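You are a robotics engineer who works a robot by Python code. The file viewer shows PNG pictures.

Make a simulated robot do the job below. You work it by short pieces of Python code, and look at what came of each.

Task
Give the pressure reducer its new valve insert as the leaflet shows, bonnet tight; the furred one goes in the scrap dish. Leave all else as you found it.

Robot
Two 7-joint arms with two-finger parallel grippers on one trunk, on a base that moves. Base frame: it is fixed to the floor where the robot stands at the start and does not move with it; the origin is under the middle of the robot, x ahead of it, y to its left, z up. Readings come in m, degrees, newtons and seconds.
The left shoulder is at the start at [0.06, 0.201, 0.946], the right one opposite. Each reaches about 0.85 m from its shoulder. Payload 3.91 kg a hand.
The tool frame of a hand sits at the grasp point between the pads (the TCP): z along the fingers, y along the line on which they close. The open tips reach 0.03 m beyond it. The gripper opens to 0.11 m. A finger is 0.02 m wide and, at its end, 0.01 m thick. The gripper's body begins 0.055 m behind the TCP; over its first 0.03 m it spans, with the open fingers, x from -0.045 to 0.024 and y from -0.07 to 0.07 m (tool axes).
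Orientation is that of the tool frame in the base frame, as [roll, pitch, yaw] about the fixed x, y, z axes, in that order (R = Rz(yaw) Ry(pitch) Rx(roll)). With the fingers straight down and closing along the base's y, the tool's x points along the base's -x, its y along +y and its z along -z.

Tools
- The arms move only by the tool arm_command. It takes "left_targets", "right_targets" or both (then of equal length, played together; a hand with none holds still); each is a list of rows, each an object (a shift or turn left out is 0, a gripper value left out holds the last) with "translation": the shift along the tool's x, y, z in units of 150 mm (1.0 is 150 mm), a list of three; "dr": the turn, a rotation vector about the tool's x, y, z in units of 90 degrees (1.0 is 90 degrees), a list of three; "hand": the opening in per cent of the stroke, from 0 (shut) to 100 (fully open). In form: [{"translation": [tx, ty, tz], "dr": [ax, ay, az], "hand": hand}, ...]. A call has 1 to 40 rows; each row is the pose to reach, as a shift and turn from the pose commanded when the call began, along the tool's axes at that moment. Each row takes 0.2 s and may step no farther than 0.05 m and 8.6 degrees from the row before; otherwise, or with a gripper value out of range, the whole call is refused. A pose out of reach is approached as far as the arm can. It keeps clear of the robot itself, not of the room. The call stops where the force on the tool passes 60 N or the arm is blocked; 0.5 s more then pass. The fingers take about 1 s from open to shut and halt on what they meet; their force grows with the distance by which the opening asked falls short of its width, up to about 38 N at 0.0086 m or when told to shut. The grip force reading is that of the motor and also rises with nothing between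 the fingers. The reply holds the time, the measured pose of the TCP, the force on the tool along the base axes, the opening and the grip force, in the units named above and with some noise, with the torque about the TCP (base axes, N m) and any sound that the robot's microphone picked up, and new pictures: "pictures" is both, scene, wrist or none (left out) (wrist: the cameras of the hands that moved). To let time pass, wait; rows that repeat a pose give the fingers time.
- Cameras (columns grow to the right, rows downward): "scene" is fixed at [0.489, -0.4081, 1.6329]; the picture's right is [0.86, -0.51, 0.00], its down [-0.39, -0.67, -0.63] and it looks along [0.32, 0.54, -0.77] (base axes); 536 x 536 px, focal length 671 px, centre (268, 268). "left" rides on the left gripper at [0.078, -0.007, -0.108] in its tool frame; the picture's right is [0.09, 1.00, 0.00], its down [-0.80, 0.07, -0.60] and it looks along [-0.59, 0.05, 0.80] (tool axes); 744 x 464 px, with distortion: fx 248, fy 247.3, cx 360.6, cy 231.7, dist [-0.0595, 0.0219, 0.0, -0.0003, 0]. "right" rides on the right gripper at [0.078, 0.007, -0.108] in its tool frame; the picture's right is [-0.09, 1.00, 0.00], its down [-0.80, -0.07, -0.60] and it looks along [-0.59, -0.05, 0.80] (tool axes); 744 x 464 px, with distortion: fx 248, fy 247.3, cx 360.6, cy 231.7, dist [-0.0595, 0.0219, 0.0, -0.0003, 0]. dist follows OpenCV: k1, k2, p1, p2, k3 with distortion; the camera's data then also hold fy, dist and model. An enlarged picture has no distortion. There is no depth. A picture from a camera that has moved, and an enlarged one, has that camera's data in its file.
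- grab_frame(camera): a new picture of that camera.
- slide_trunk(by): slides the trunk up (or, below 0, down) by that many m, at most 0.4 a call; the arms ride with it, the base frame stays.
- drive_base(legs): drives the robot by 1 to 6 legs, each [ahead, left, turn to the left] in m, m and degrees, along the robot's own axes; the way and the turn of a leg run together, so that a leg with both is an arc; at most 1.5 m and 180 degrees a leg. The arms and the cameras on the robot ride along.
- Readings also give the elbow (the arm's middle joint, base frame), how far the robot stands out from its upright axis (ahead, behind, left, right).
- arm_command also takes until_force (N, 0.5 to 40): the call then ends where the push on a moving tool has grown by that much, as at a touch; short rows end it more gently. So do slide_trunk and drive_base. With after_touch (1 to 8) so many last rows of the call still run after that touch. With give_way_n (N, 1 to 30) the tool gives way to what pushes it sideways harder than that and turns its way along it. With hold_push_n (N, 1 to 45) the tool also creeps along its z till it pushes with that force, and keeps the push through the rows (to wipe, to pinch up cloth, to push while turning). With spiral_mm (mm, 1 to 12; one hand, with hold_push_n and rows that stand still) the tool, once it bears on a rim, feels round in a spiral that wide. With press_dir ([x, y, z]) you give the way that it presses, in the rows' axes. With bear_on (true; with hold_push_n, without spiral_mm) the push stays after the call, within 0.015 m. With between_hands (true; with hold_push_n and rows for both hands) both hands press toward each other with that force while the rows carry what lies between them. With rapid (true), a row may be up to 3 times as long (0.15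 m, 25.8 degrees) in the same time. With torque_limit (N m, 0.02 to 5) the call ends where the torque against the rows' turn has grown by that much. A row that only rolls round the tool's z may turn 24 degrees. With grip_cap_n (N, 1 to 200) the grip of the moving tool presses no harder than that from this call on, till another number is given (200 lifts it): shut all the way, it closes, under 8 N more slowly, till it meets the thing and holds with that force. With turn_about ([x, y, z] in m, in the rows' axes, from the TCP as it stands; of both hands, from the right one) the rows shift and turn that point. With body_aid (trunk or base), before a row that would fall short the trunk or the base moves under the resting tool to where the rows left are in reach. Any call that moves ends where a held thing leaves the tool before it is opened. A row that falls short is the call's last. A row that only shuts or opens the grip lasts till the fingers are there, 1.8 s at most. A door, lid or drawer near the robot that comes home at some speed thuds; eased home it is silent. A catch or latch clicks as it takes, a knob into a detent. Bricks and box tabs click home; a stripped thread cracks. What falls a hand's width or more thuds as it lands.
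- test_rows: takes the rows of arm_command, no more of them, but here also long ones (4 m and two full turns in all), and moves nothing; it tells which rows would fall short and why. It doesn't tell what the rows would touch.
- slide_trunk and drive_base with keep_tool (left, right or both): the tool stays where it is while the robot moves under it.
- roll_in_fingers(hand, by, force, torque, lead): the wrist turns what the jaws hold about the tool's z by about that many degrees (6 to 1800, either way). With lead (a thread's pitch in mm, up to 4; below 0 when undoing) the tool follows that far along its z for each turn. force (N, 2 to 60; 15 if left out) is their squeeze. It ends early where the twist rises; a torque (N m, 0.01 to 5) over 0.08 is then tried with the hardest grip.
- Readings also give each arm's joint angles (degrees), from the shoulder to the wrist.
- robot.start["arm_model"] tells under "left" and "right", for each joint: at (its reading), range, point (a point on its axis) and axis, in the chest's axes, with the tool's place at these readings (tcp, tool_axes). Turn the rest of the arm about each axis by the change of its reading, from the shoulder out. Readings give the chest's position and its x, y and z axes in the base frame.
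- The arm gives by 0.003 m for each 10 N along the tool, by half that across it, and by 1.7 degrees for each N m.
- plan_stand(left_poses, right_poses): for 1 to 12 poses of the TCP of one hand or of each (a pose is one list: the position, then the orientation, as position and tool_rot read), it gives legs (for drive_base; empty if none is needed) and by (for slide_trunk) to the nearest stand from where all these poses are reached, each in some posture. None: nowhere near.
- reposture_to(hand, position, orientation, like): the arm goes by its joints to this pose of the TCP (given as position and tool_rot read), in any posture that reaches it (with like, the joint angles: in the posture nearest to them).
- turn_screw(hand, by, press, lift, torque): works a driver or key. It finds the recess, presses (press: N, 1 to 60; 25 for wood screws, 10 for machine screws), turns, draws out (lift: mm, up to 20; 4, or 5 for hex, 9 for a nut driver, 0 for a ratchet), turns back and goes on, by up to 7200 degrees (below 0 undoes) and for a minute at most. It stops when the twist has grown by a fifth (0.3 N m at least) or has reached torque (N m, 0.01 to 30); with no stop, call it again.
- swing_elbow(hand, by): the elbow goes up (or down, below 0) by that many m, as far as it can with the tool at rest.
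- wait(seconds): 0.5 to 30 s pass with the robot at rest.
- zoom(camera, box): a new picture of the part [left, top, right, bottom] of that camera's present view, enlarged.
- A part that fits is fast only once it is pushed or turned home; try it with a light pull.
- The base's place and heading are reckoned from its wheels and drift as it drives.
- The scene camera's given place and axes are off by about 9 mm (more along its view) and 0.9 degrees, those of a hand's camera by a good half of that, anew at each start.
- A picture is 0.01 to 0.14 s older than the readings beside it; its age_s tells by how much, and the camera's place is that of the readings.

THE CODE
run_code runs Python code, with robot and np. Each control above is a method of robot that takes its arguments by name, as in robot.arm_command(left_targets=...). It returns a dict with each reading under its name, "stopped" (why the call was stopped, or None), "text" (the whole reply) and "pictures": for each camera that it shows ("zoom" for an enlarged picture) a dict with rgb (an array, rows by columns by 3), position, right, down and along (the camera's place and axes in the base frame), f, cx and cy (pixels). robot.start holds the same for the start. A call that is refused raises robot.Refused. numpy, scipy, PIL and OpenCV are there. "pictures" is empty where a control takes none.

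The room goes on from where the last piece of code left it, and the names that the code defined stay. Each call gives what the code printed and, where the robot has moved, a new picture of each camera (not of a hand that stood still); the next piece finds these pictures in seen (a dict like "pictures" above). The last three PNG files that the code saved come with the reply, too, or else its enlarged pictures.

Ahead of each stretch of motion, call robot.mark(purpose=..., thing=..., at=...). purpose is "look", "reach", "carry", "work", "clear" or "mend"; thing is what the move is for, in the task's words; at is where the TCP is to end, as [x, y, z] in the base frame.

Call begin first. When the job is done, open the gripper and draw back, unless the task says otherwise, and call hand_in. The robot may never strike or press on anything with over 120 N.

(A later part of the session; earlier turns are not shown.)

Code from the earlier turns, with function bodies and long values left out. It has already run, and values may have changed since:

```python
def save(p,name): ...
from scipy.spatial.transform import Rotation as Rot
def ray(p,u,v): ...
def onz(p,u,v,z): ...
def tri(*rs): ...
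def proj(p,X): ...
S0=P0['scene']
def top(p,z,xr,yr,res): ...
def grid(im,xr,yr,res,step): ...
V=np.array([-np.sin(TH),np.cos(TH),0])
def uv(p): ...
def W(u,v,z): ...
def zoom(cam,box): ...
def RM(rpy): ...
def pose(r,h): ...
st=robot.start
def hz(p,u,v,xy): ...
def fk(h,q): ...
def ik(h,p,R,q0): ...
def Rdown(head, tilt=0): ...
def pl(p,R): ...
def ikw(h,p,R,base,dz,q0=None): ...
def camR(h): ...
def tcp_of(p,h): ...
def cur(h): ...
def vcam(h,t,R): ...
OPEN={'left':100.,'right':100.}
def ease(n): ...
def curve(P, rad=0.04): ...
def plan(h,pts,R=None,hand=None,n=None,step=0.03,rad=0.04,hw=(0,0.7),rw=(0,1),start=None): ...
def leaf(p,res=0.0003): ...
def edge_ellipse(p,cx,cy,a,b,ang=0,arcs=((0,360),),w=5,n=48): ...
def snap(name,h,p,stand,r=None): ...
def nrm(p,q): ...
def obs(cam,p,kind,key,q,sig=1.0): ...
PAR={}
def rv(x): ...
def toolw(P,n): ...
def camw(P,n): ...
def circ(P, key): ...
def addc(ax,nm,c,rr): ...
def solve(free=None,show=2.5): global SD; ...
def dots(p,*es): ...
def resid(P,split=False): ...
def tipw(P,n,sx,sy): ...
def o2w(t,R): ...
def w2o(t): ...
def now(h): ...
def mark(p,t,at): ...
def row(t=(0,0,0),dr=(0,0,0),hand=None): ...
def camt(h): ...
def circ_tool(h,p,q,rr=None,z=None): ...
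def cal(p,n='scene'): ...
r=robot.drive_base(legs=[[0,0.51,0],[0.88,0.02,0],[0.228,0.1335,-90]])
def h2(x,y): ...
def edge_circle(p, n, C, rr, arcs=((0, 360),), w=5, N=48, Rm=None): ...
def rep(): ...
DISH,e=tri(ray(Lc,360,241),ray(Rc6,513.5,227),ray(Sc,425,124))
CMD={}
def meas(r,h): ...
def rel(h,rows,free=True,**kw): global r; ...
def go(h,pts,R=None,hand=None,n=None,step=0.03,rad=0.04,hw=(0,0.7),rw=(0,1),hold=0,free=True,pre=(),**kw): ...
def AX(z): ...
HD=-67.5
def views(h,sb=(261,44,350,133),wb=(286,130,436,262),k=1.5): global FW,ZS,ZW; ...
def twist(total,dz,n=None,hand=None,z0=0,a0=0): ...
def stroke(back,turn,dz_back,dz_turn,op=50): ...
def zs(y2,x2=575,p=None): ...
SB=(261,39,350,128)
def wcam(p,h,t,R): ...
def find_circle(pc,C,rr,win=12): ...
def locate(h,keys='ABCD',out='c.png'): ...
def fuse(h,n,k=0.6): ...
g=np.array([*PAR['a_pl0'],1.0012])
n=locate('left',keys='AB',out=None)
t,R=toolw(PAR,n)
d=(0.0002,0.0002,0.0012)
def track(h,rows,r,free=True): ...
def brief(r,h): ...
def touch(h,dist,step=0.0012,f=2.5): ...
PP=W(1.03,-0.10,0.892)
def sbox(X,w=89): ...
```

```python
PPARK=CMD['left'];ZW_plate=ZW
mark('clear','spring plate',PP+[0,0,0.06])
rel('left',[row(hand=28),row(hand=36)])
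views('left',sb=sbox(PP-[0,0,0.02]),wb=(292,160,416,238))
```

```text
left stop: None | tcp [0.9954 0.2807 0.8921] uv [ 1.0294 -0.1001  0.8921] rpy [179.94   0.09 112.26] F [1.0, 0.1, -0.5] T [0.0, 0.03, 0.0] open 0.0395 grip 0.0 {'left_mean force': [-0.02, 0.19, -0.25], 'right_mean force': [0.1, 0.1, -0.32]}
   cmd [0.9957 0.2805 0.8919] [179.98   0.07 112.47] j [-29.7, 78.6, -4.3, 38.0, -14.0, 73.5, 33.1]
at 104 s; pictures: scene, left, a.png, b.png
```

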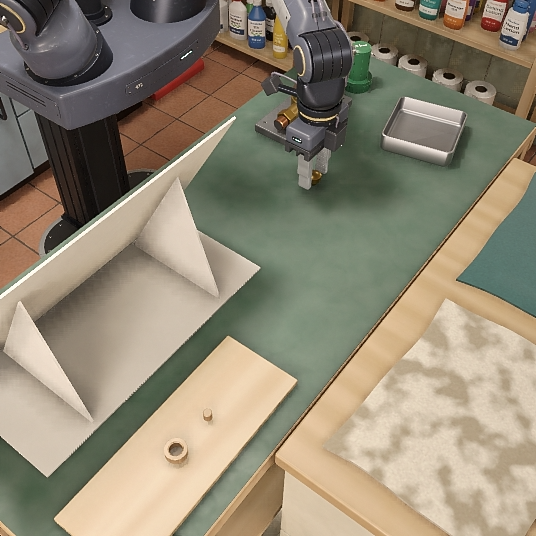

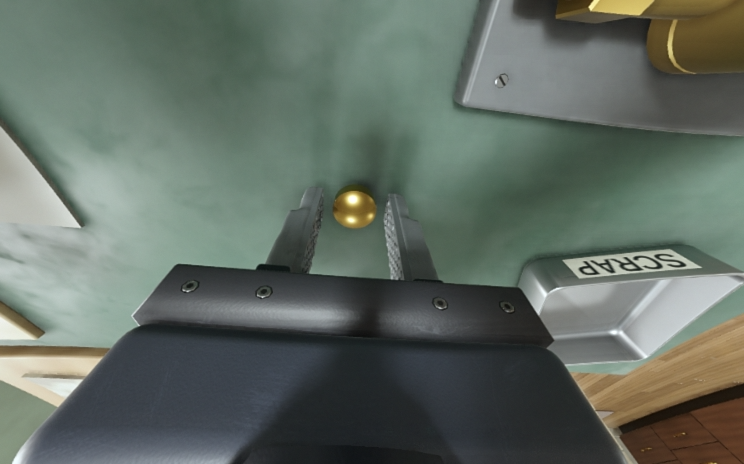

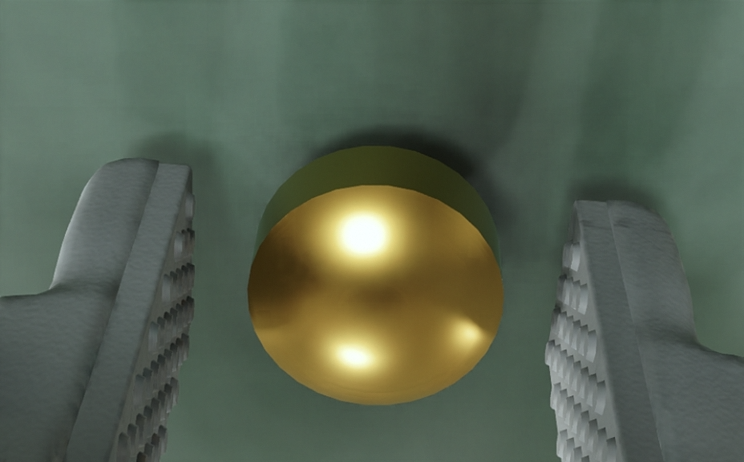

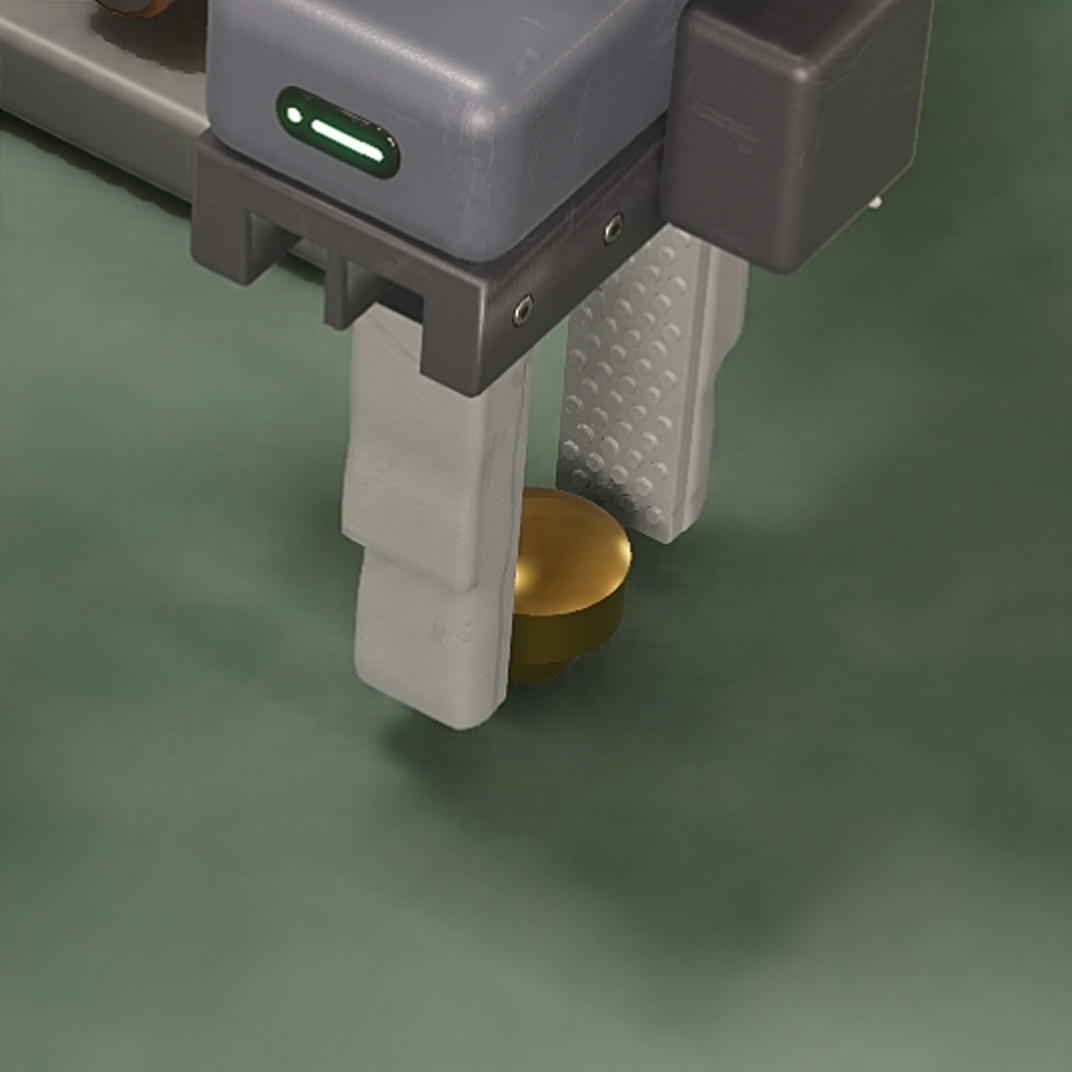

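```python
t=CMD['left'][0];g=AX(0.976)+[-0.0002,0,0]
mark('reach','spring',g)
go('left',[[t[0],t[1],1.04],g+[0,0,0.064],g],Rdown(HD),hand=40,rad=[0.09,0.035],n=13)
n=locate('left',keys='AB',out=None)
views('left',sb=SB,wb=(286,160,436,270))
```

```text
left stop: None | tcp [1.079  0.4372 0.9762] uv [1.1641 0.0154 0.9762] rpy [180.     0.09 112.25] F [0.1, -0.3, -0.6] T [-0.01, 0.0, -0.01] open 0.0421 grip 0.0 {}
   cmd [1.0787 0.4373 0.9761] [180.     0.02 112.44] j [-28.5, 41.8, -6.8, 88.2, -16.3, 59.2, 32.1]
rms 0.4
L12 pose [1.079  0.4385 0.9757] [179.97   0.12 112.2 ] axis offset (tool x,y mm) at tip [-0.9944 -0.5796]
at 107 s; pictures: scene, left, a.png, b.png
```

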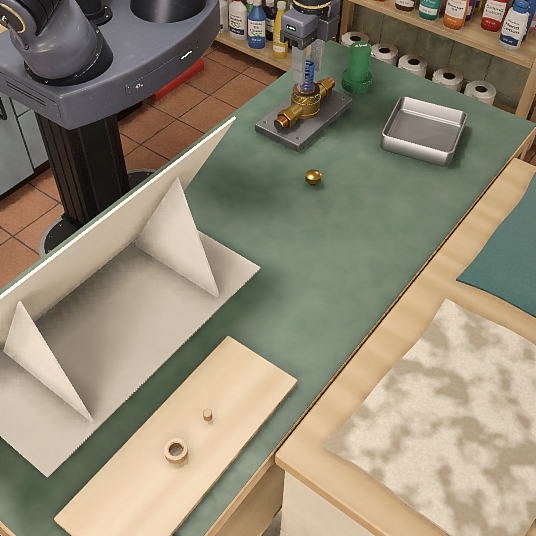

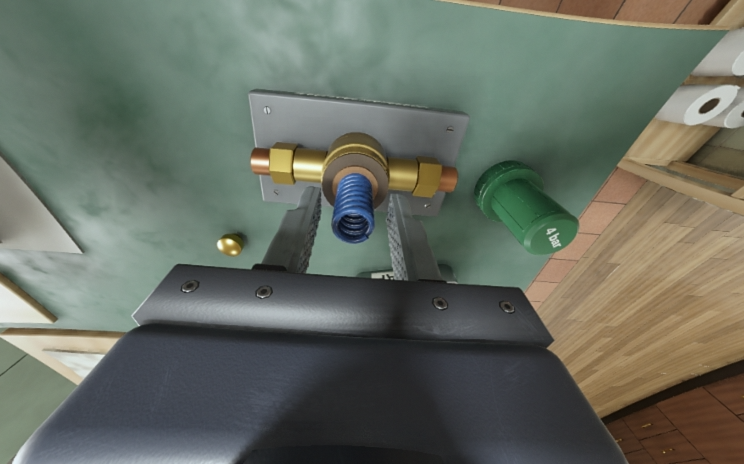

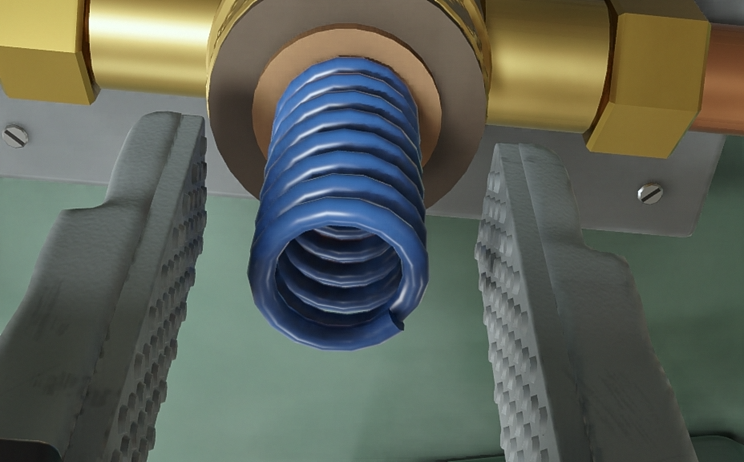

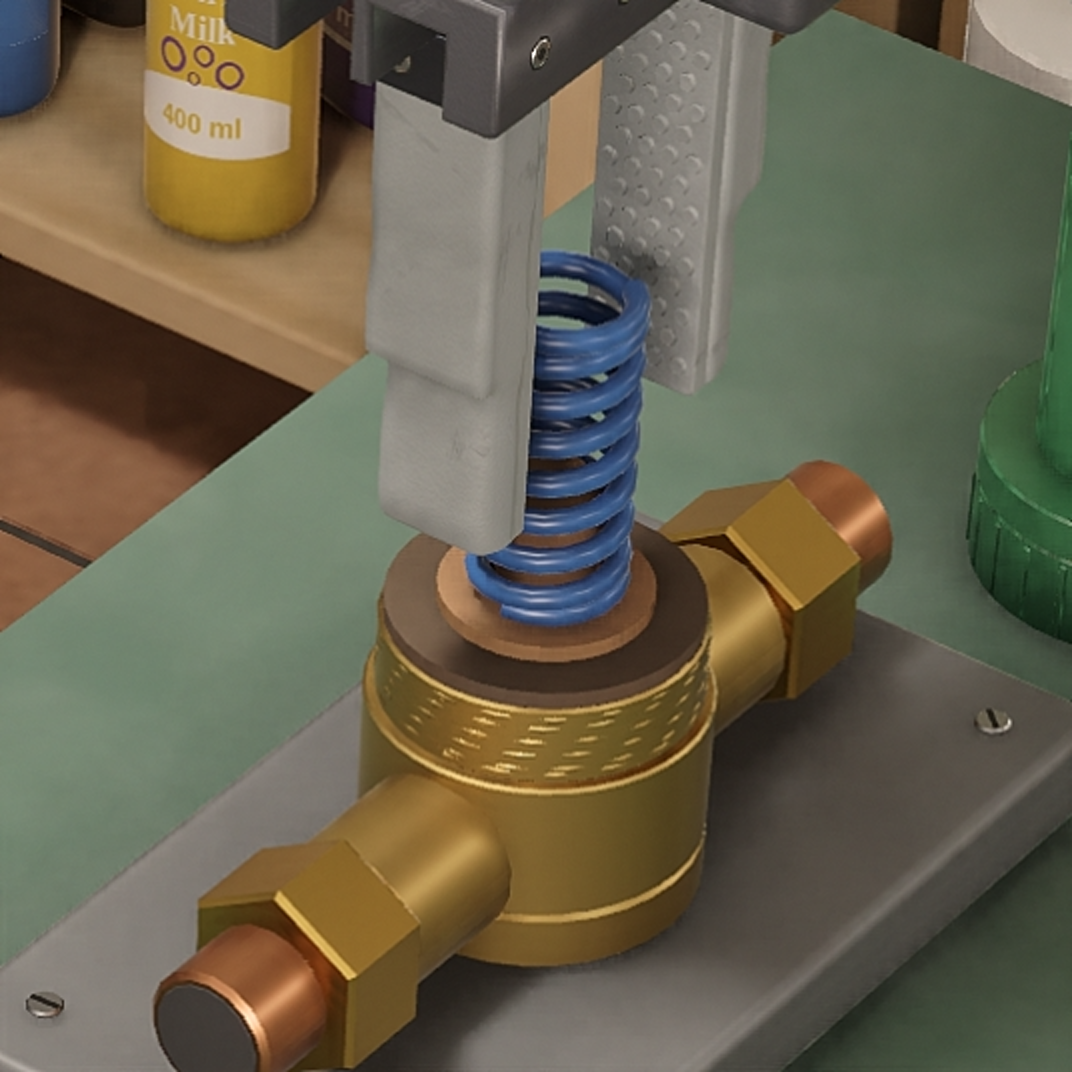

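```python
fuse('left',n)
d=(-0.0007,-0.0006,0)
rel('left',[row(d,hand=33),row(d,hand=0)],grip_cap_n=14)
SGRIP=CMD['left'];SP=W(1.11,-0.10,0.905)
if 0.021<r['left_opening']<0.026:
    mark('carry','spring',SP)
    rel('left',[row((0,0,-z)) for z in(0.006,0.018,0.032,0.042)])
views('left',sb=(261,25,350,114),wb=(286,140,436,250))
```

```text
left stop: None | tcp [1.0796 0.4361 0.9765] uv [1.1643 0.0141 0.9765] rpy [-179.92   -0.09  112.29] F [-0.6, -0.1, -0.6] T [0.03, -0.01, 0.04] open 0.025 grip 11.3 {}
   cmd [1.0788 0.4369 0.976 ] [-179.99    0.04  112.29] j [-28.3, 41.9, -6.7, 87.8, -16.1, 59.5, 31.9]
left stop: None | tcp [1.0802 0.4367 1.017 ] uv [1.165  0.0145 1.017 ] rpy [-179.88   -0.13  112.33] F [-0.5, 0.0, -0.3] T [0.02, 0.01, 0.02] open 0.025 grip 11.1 {}
   cmd [1.0792 0.4368 1.0177] [-179.97   -0.    112.3 ] j [-29.5, 38.8, -6.3, 84.7, -15.5, 65.8, 31.4]
at 111 s; pictures: scene, left, a.png, b.png
```

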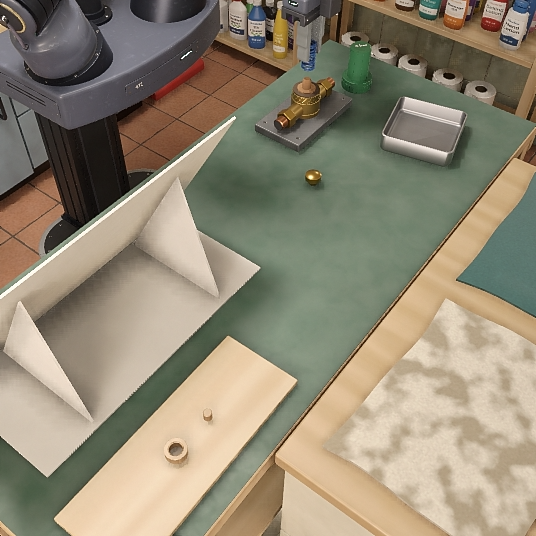

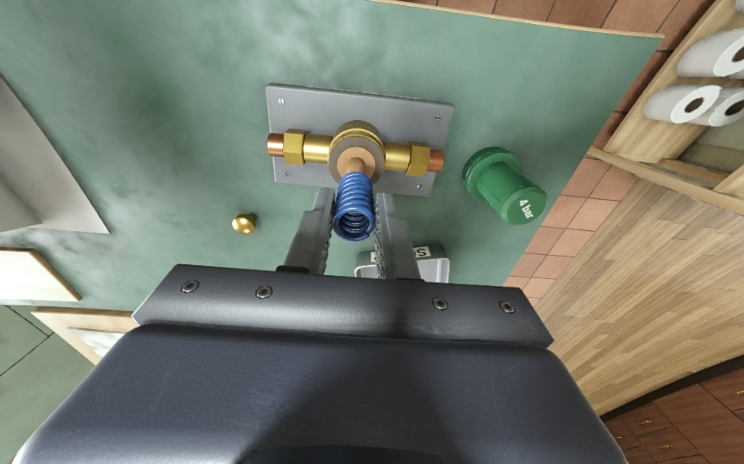

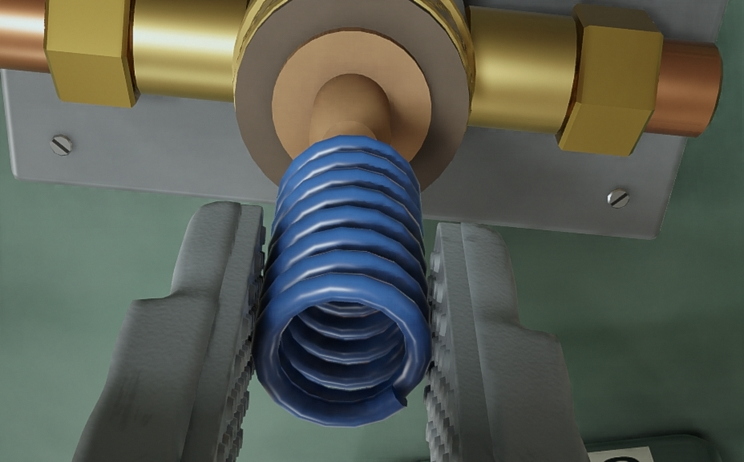

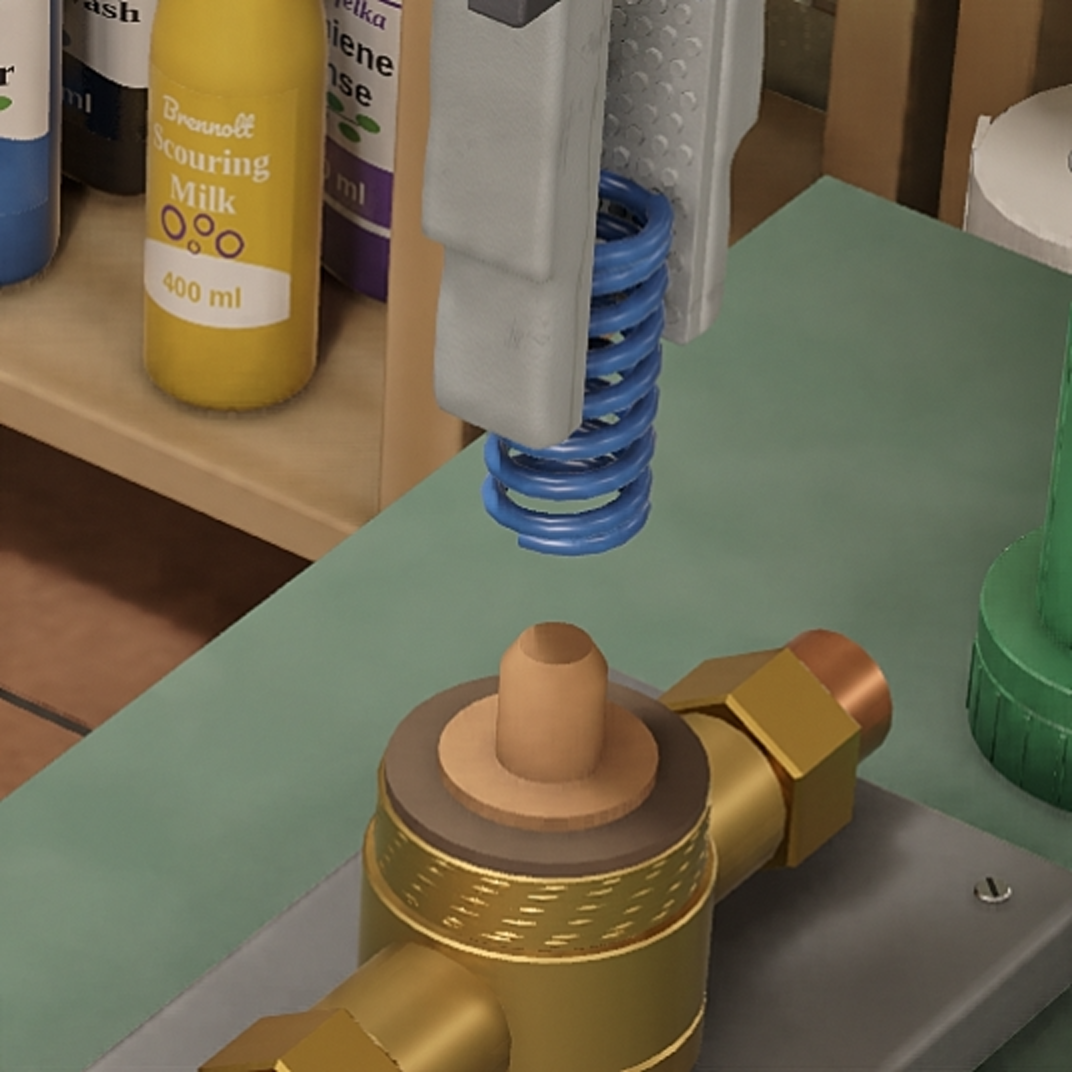

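```python
REF_ins=zoom('scene',SB);ZW_spring=ZW
go('left',[SP+[0,0,0.113],SP+[0,0,0.005]],Rdown(HD),rad=0.07,n=8)
touch('left',0.013)
SPARK=CMD['left']
if r['stopped'] and abs(SPARK[0][2]-0.905)<0.0025:
    mark('clear','spring',SP+[0,0,0.06])
    rel('left',[row(hand=27),row(hand=36)])
views('left',sb=sbox(SP-[0,0,0.025]),wb=(286,140,436,250))
```

```text
left stop: None | tcp [1.0719 0.3096 0.9099] uv [ 1.1112 -0.1009  0.9099] rpy [-179.65   -0.01  112.78] F [-0.3, -0.2, -0.9] T [0.02, -0.01, 0.0] open 0.025 grip 10.9 {}
   cmd [1.0709 0.3099 0.91  ] [-179.91   -0.    112.57] j [-24.4, 67.6, -5.8, 52.7, -14.0, 67.8, 28.0]
left stop: stopped in row 7 (left hand): the force on the tool changed by as much as was asked; the commanded pose now li | tcp [1.0702 0.3095 0.9046] uv [ 1.1095 -0.1004  0.9046] rpy [-179.64    0.03  112.79] F [-0.3, 0.2, -0.5] T [0.0, -0.02, -0.01] open 0.025 grip 11.9 {}
   cmd [1.0708 0.3099 0.9046] [-179.91   -0.    112.57] j [-24.4, 67.9, -5.8, 53.0, -14.0, 67.2, 28.2]
left stop: None | tcp [1.0703 0.3096 0.9052] uv [ 1.1097 -0.1004  0.9052] rpy [-179.77   -0.03  112.78] F [1.2, 0.3, 1.1] T [-0.01, -0.01, 0.0] open 0.0399 grip 0.0 {'left_mean force': [-0.06, -0.06, -0.06], 'right_mean force': [-0.14, -0.17, -0.81]}
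   cmd [1.0707 0.3098 0.9048] [-179.86   -0.01  112.64] j [-24.4, 68.1, -5.8, 52.7, -14.0, 67.5, 28.2]
at 116 s; pictures: scene, left, a.png, b.png
```

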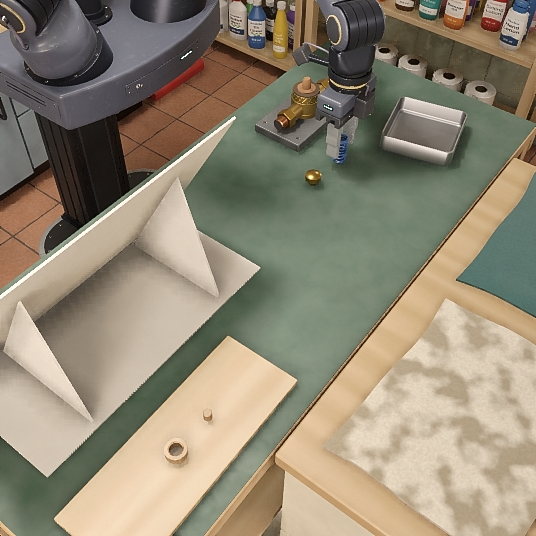

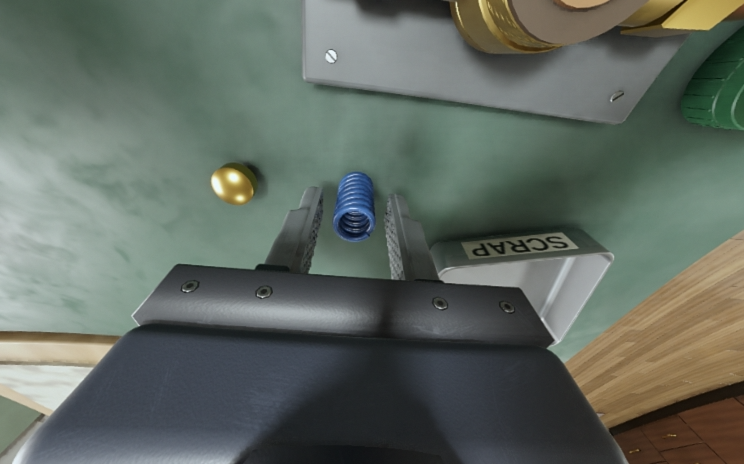

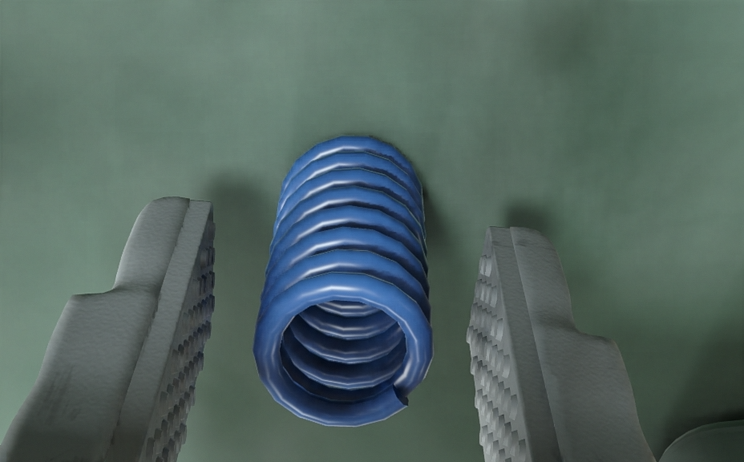

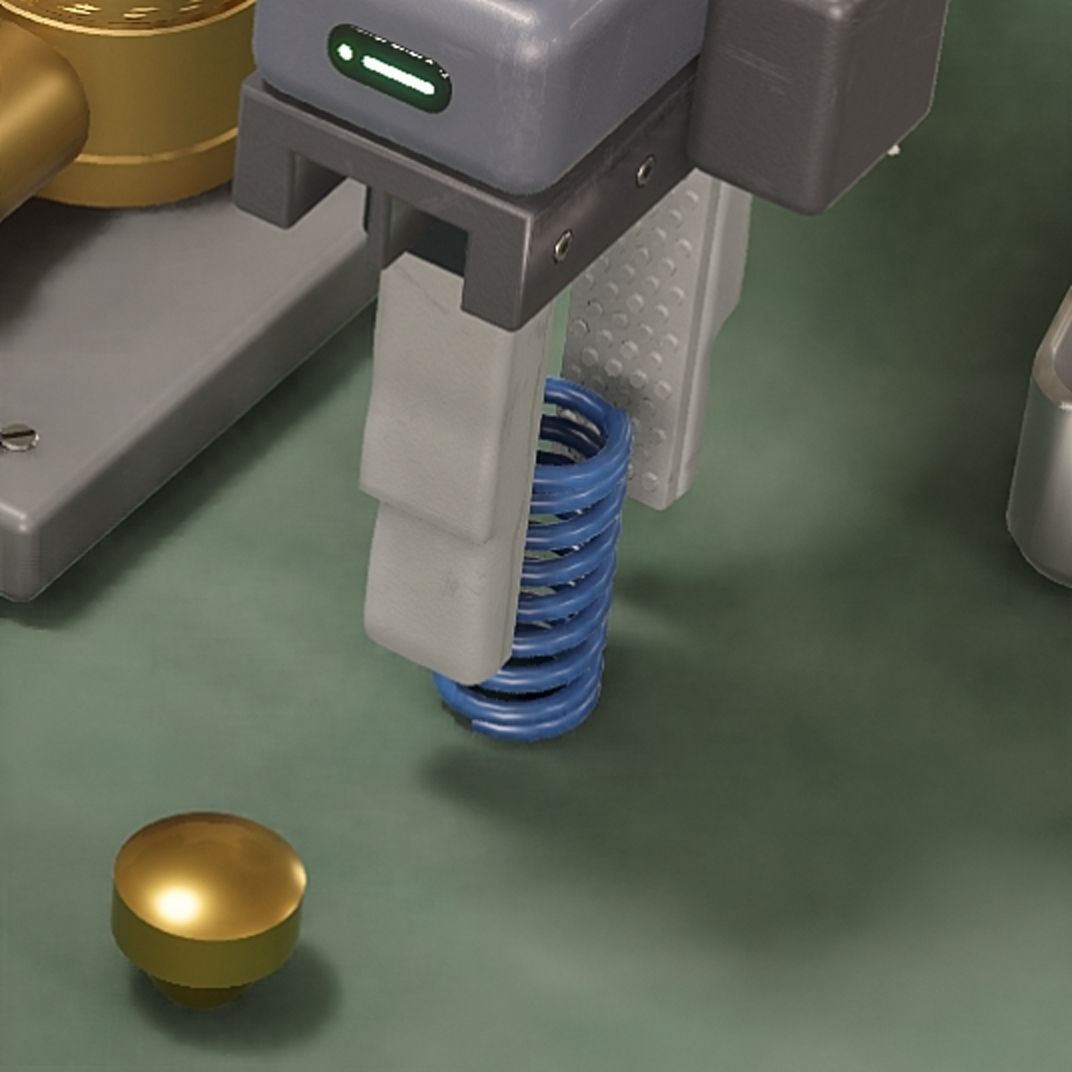

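```python
SPARK=CMD['left']
t=CMD['left'][0];g=AX(0.9535)
mark('reach','furred valve insert',g)
go('left',[[t[0],t[1],1.005],g+[0,0,0.052],g],Rdown(HD),hand=34,hw=(0.5,0.9),rad=[0.045,0.035],n=10)
n=locate('left',keys='AB',out=None)
t,R=toolw(PAR,n);print(R.T@(circ(PAR,('red','disc'))[0]-t))
views('left',sb=SB,wb=(292,160,416,238))
```

```text
left stop: None | tcp [1.0786 0.4381 0.9551] uv [1.164  0.0164 0.9551] rpy [-179.91   -0.05  112.47] F [-0.4, 0.0, 1.0] T [-0.01, -0.01, 0.04] open 0.0368 grip 0.0 {}
   cmd [1.0788 0.4375 0.9539] [-179.98   -0.01  112.49] j [-28.2, 43.8, -7.5, 89.1, -16.0, 56.1, 32.1]
rms 0.44
L13 pose [1.0786 0.4374 0.9549] [-179.96   -0.07  112.28] axis offset (tool x,y mm) at tip [-0.2877  0.1942]
[-0.0003  0.0002  0.034 ]
at 118 s; pictures: scene, left, a.png, b.png
```

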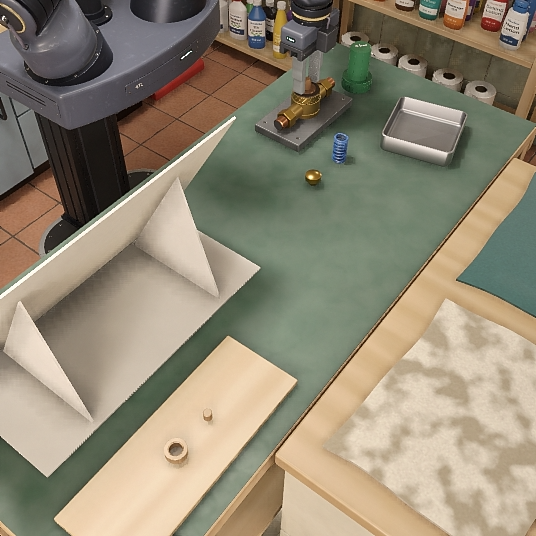

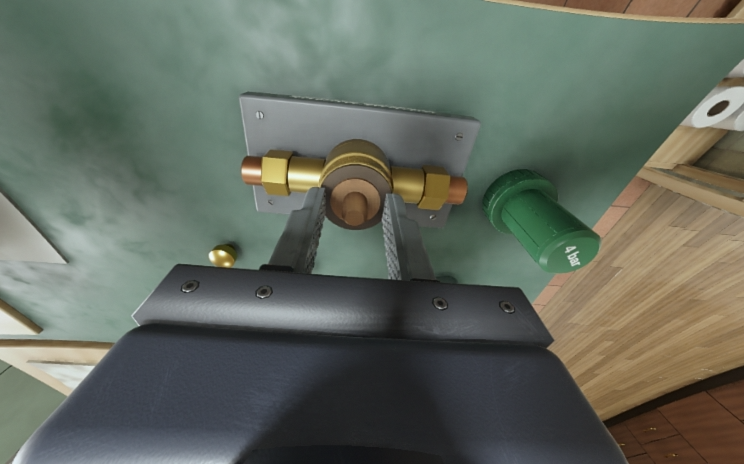

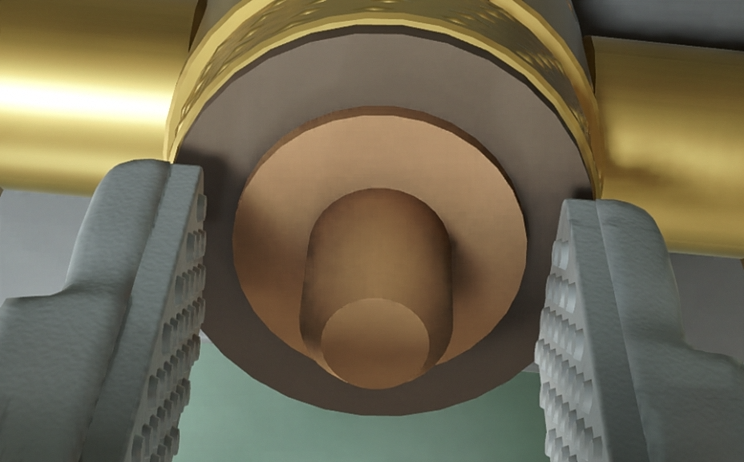

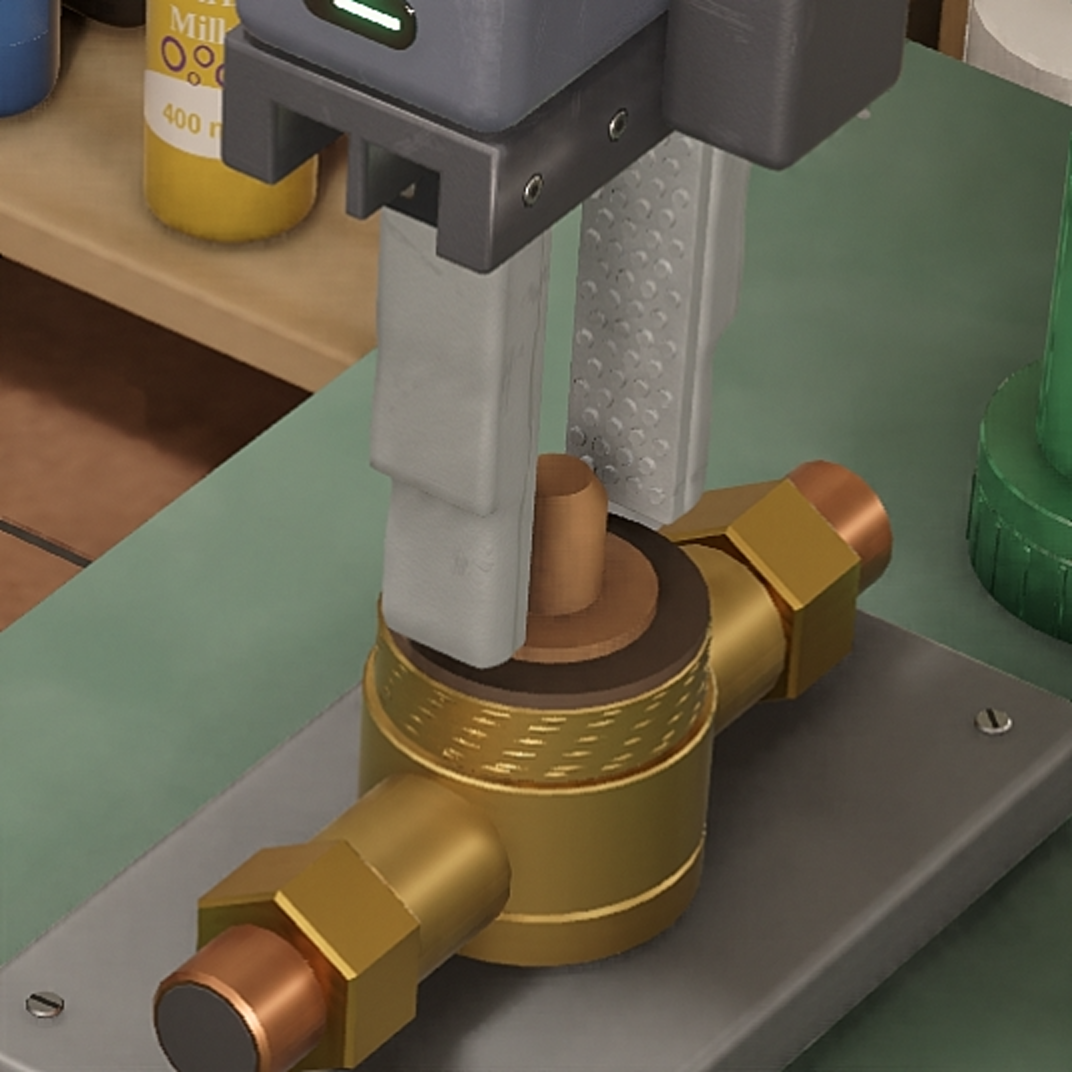

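```python
d=(-0.0002,0.0002,0.0018)
rel('left',[row(d,hand=30),row(d,hand=0)],grip_cap_n=200)
IGRIP=CMD['left']
if 0.013<r['left_opening']<0.018:
    mark('work','furred valve insert',AX(1.01))
    rel('left',[row((0,0,-z)) for z in(0.001,0.0025,0.004)],free=False)
views('left',sb=SB,wb=(292,160,416,238))
```

```text
left stop: None | tcp [1.0785 0.4365 0.9533] uv [1.1634 0.0149 0.9533] rpy [-179.94   -0.08  112.37] F [0.7, 0.2, 0.2] T [0.0, -0.01, -0.02] open 0.0146 grip 38.1 {}
   cmd [1.0789 0.4372 0.9524] [-179.97   -0.03  112.46] j [-28.1, 44.1, -7.6, 89.1, -16.0, 55.8, 32.0]
left stop: None | tcp [1.0799 0.4364 0.9536] uv [1.1647 0.0144 0.9536] rpy [-179.91   -0.11  112.46] F [0.0, -0.1, -0.1] T [-0.03, -0.01, 0.03] open 0.0146 grip 37.9 {}
   cmd [1.0789 0.4371 0.9564] [-179.97   -0.03  112.46] j [-28.1, 43.9, -7.5, 89.0, -15.9, 56.2, 32.0]
at 120 s; pictures: scene, left, a.png, b.png
```

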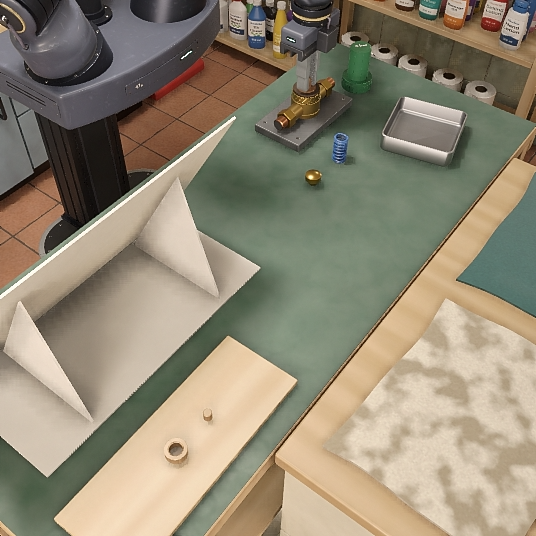

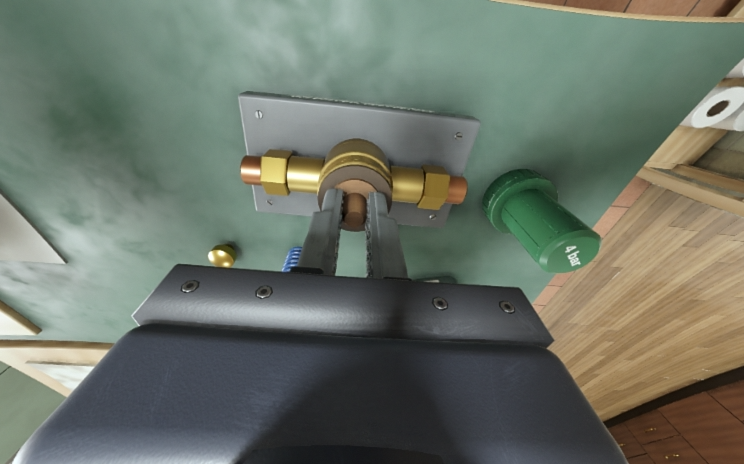

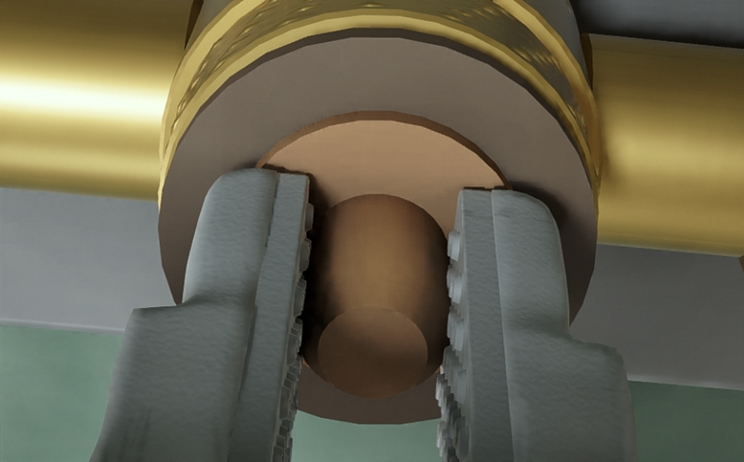

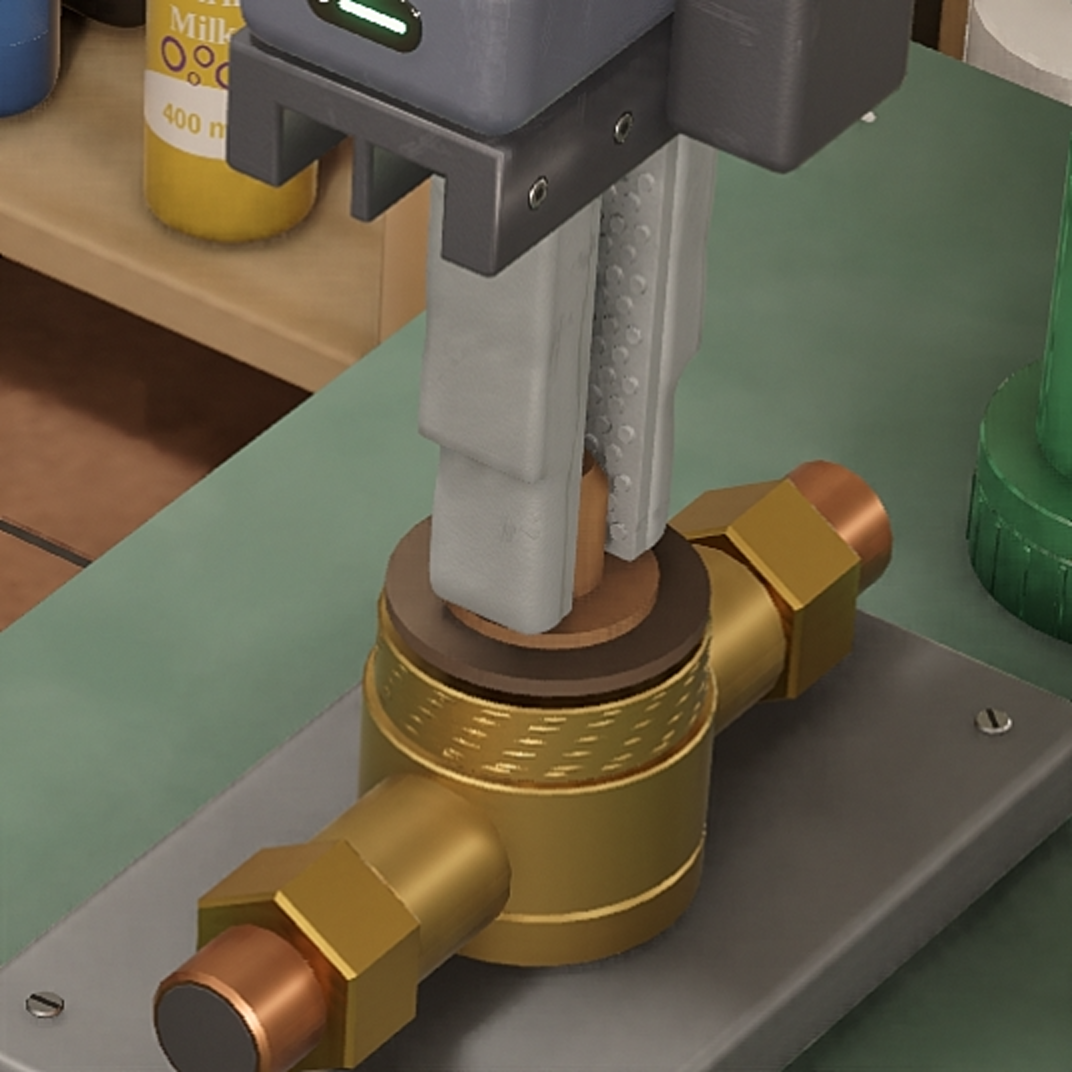

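```python
rel('left',[row((0,0,-z)) for z in(0.005,0.014,0.025,0.038,0.055)])
zA=zoom('scene',(261,30,350,119));save(zA,'c.png')
DP=np.array([DISH[0],DISH[1],0.926])+0.004*V
if not r['stopped'] and r['left_opening']>0.013:
    mark('carry','furred valve insert',DP)
    go('left',[DP+[0,0,0.088],DP+[0,0,0.008]],Rdown(HD),rad=0.06,n=10)
    touch('left',0.018,step=0.002,f=3)
views('left',sb=sbox(DP-[0,0,0.04],110),wb=(236,110,476,260))
```

```text
left stop: None | tcp [1.0785 0.4377 1.011 ] uv [1.1638 0.016  1.011 ] rpy [-179.86    0.04  112.46] F [0.3, -0.3, -0.3] T [0.02, 0.04, 0.01] open 0.0146 grip 38.3 {}
   cmd [1.0788 0.4373 1.0113] [-179.94   -0.01  112.46] j [-29.9, 39.2, -7.0, 85.4, -15.2, 64.8, 31.5]
left stop: None | tcp [1.2332 0.2843 0.9319] uv [ 1.2523 -0.1831  0.9319] rpy [-179.95   -0.06  112.46] F [-0.2, -0.3, 0.0] T [0.03, -0.01, 0.0] open 0.0146 grip 37.4 {}
   cmd [1.2328 0.2856 0.9335] [-179.99   -0.01  112.49] j [-10.2, 74.0, -6.8, 25.7, -13.3, 83.4, 9.7]
left stop: stopped in row 6 (left hand): the force on the tool changed by as much as was asked; the commanded pose now li | tcp [1.2321 0.2856 0.9259] uv [ 1.2517 -0.1815  0.9259] rpy [-179.95   -0.09  112.45] F [0.5, 0.0, -0.4] T [0.02, -0.03, 0.0] open 0.0146 grip 37.7 {}
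   cmd [1.2328 0.2856 0.9259] [-179.99   -0.01  112.49] j [-10.1, 74.0, -6.9, 26.8, -13.3, 82.4, 9.9]
at 125 s; pictures: scene, left, c.png, a.png, b.png
```

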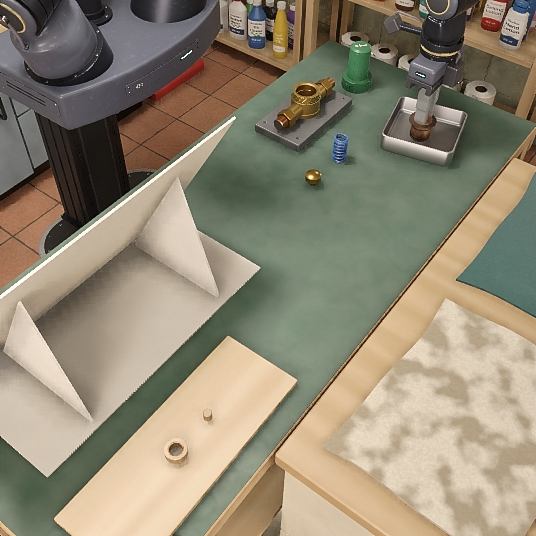

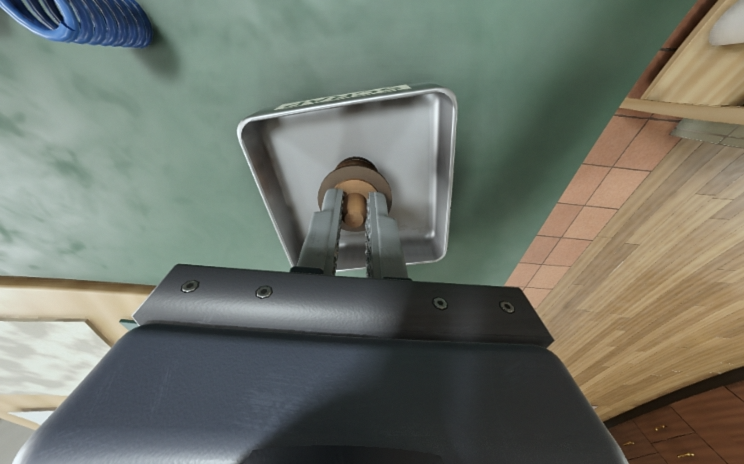

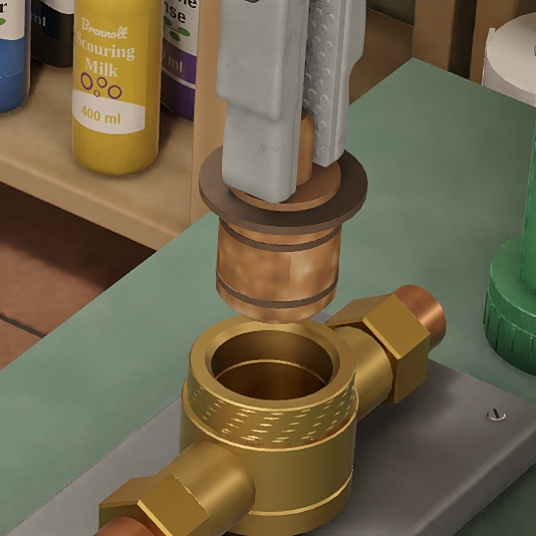

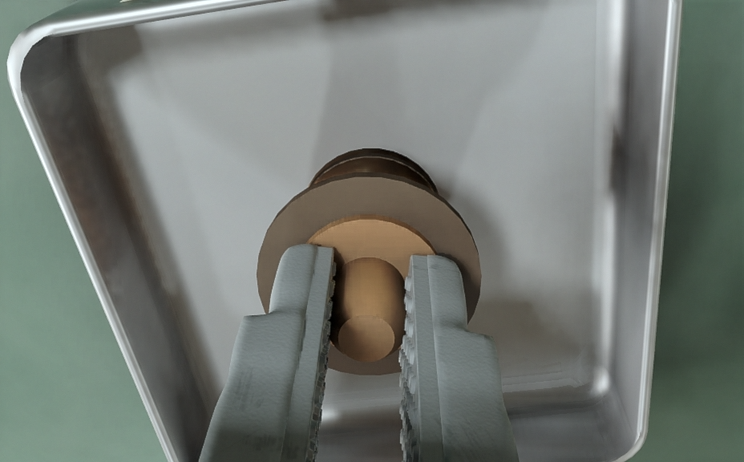

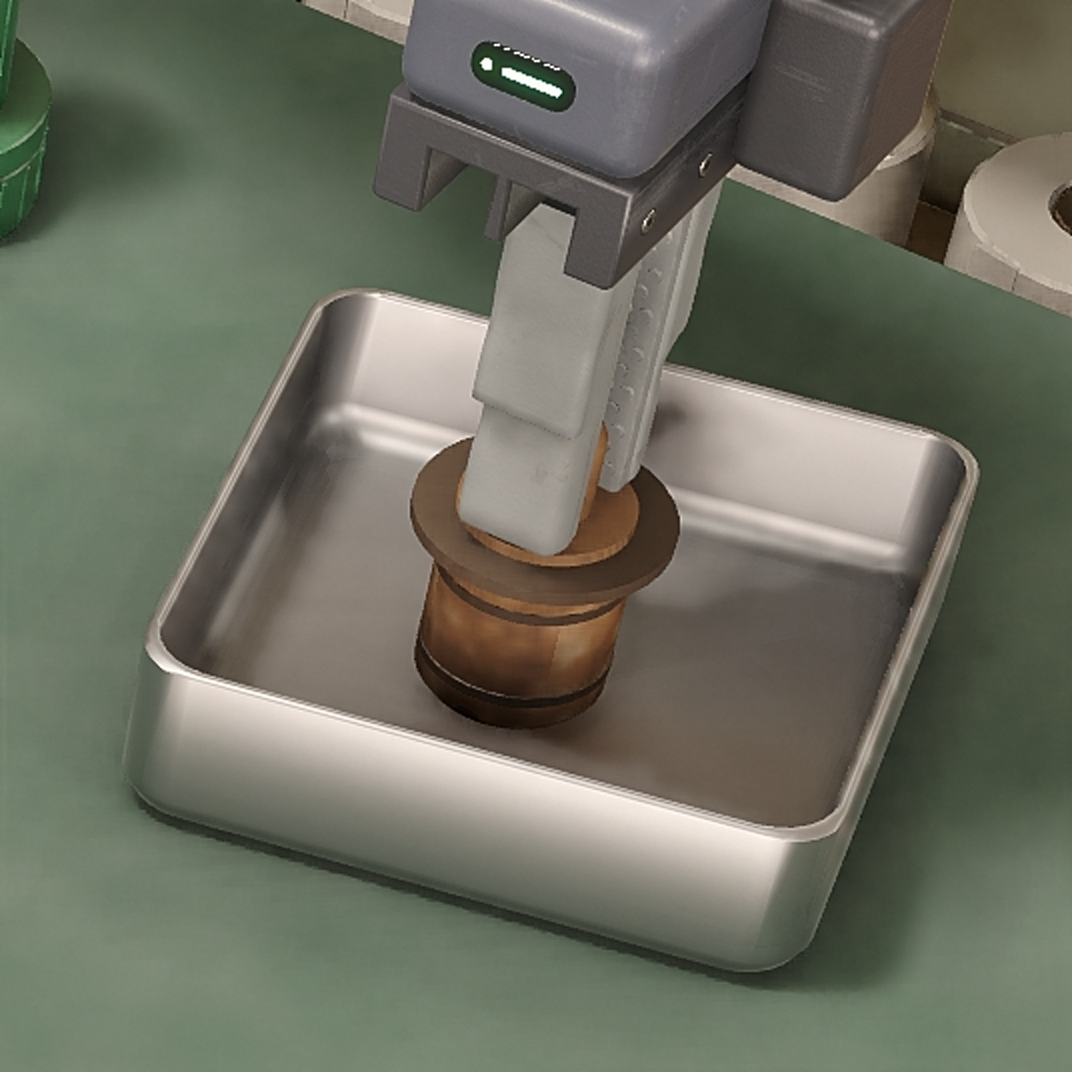

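```python
REF_empty=zoom('scene',SB)
track('right',None,r)
t=CMD['left'][0];LW=W(1.40,-0.08,1.04)
la=[row(hand=36)]+plan('left',[t+[0,0,0.09],LW],Rdown(HD),n=8,rad=0.055,start=CMD['left'][:2])
for x in la: x['hand']=36.
ra=[row()]+plan('right',[AX(1.07),AX(1.003)],Rdown(HD),n=14,rad=0.05,start=CMD['right'][:2])
la+=[dict(la[-1]) for _ in range(len(ra)-len(la))]
print(robot.test_rows(left_targets=la,right_targets=ra)['text'])
mark('carry','new valve insert',AX(0.953))
def both(la,ra,**kw):
    global r
    r=robot.arm_command(left_targets=la,right_targets=ra,**kw)
    for h,rows in(('left',la),('right',ra)):
        for x in rows:
            if 'hand' in x: OPEN[h]=x['hand']
        track(h,rows,r);brief(r,h);print('   cmd',CMD[h][0].round(4),np.round(pl(*CMD[h][:2])[3:],2),'j',r[h+'_joint angles'])
both(la,ra)
n=locate('right')
views('right',sb=(261,30,350,119),wb=(298,150,422,240))
```

```text
every row is in reach
left stop: None | tcp [1.3308 0.4347 1.0404] uv [ 1.3978 -0.0784  1.0404] rpy [-179.91   -0.13  112.46] F [-0.5, -0.1, 0.6] T [0.03, 0.0, -0.01] open 0.0394 grip 0.1 {}
   cmd [1.3326 0.4342 1.0401] [-179.97   -0.04  112.49] j [-3.9, 40.7, -8.7, 61.2, -14.7, 77.9, 0.1]
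right stop: None | tcp [1.0777 0.4374 1.0026] uv [1.1629 0.0161 1.0026] rpy [179.92  -0.2  112.37] F [0.4, 0.1, -0.7] T [-0.01, -0.04, 0.03] open 0.0146 grip 27.3 {}
   cmd [1.0783 0.4373 1.0028] [179.96  -0.1  112.43] j [-27.8, 47.7, 8.5, 77.2, -24.3, 69.0, 46.0]
rms 0.44
R14 pose [1.078  0.437  1.0028] [179.89  -0.16 112.49] axis offset (tool x,y mm) at tip [-0.2218  0.8653]
at 130 s; pictures: scene, right, left, c.png, a.png, b.png
```

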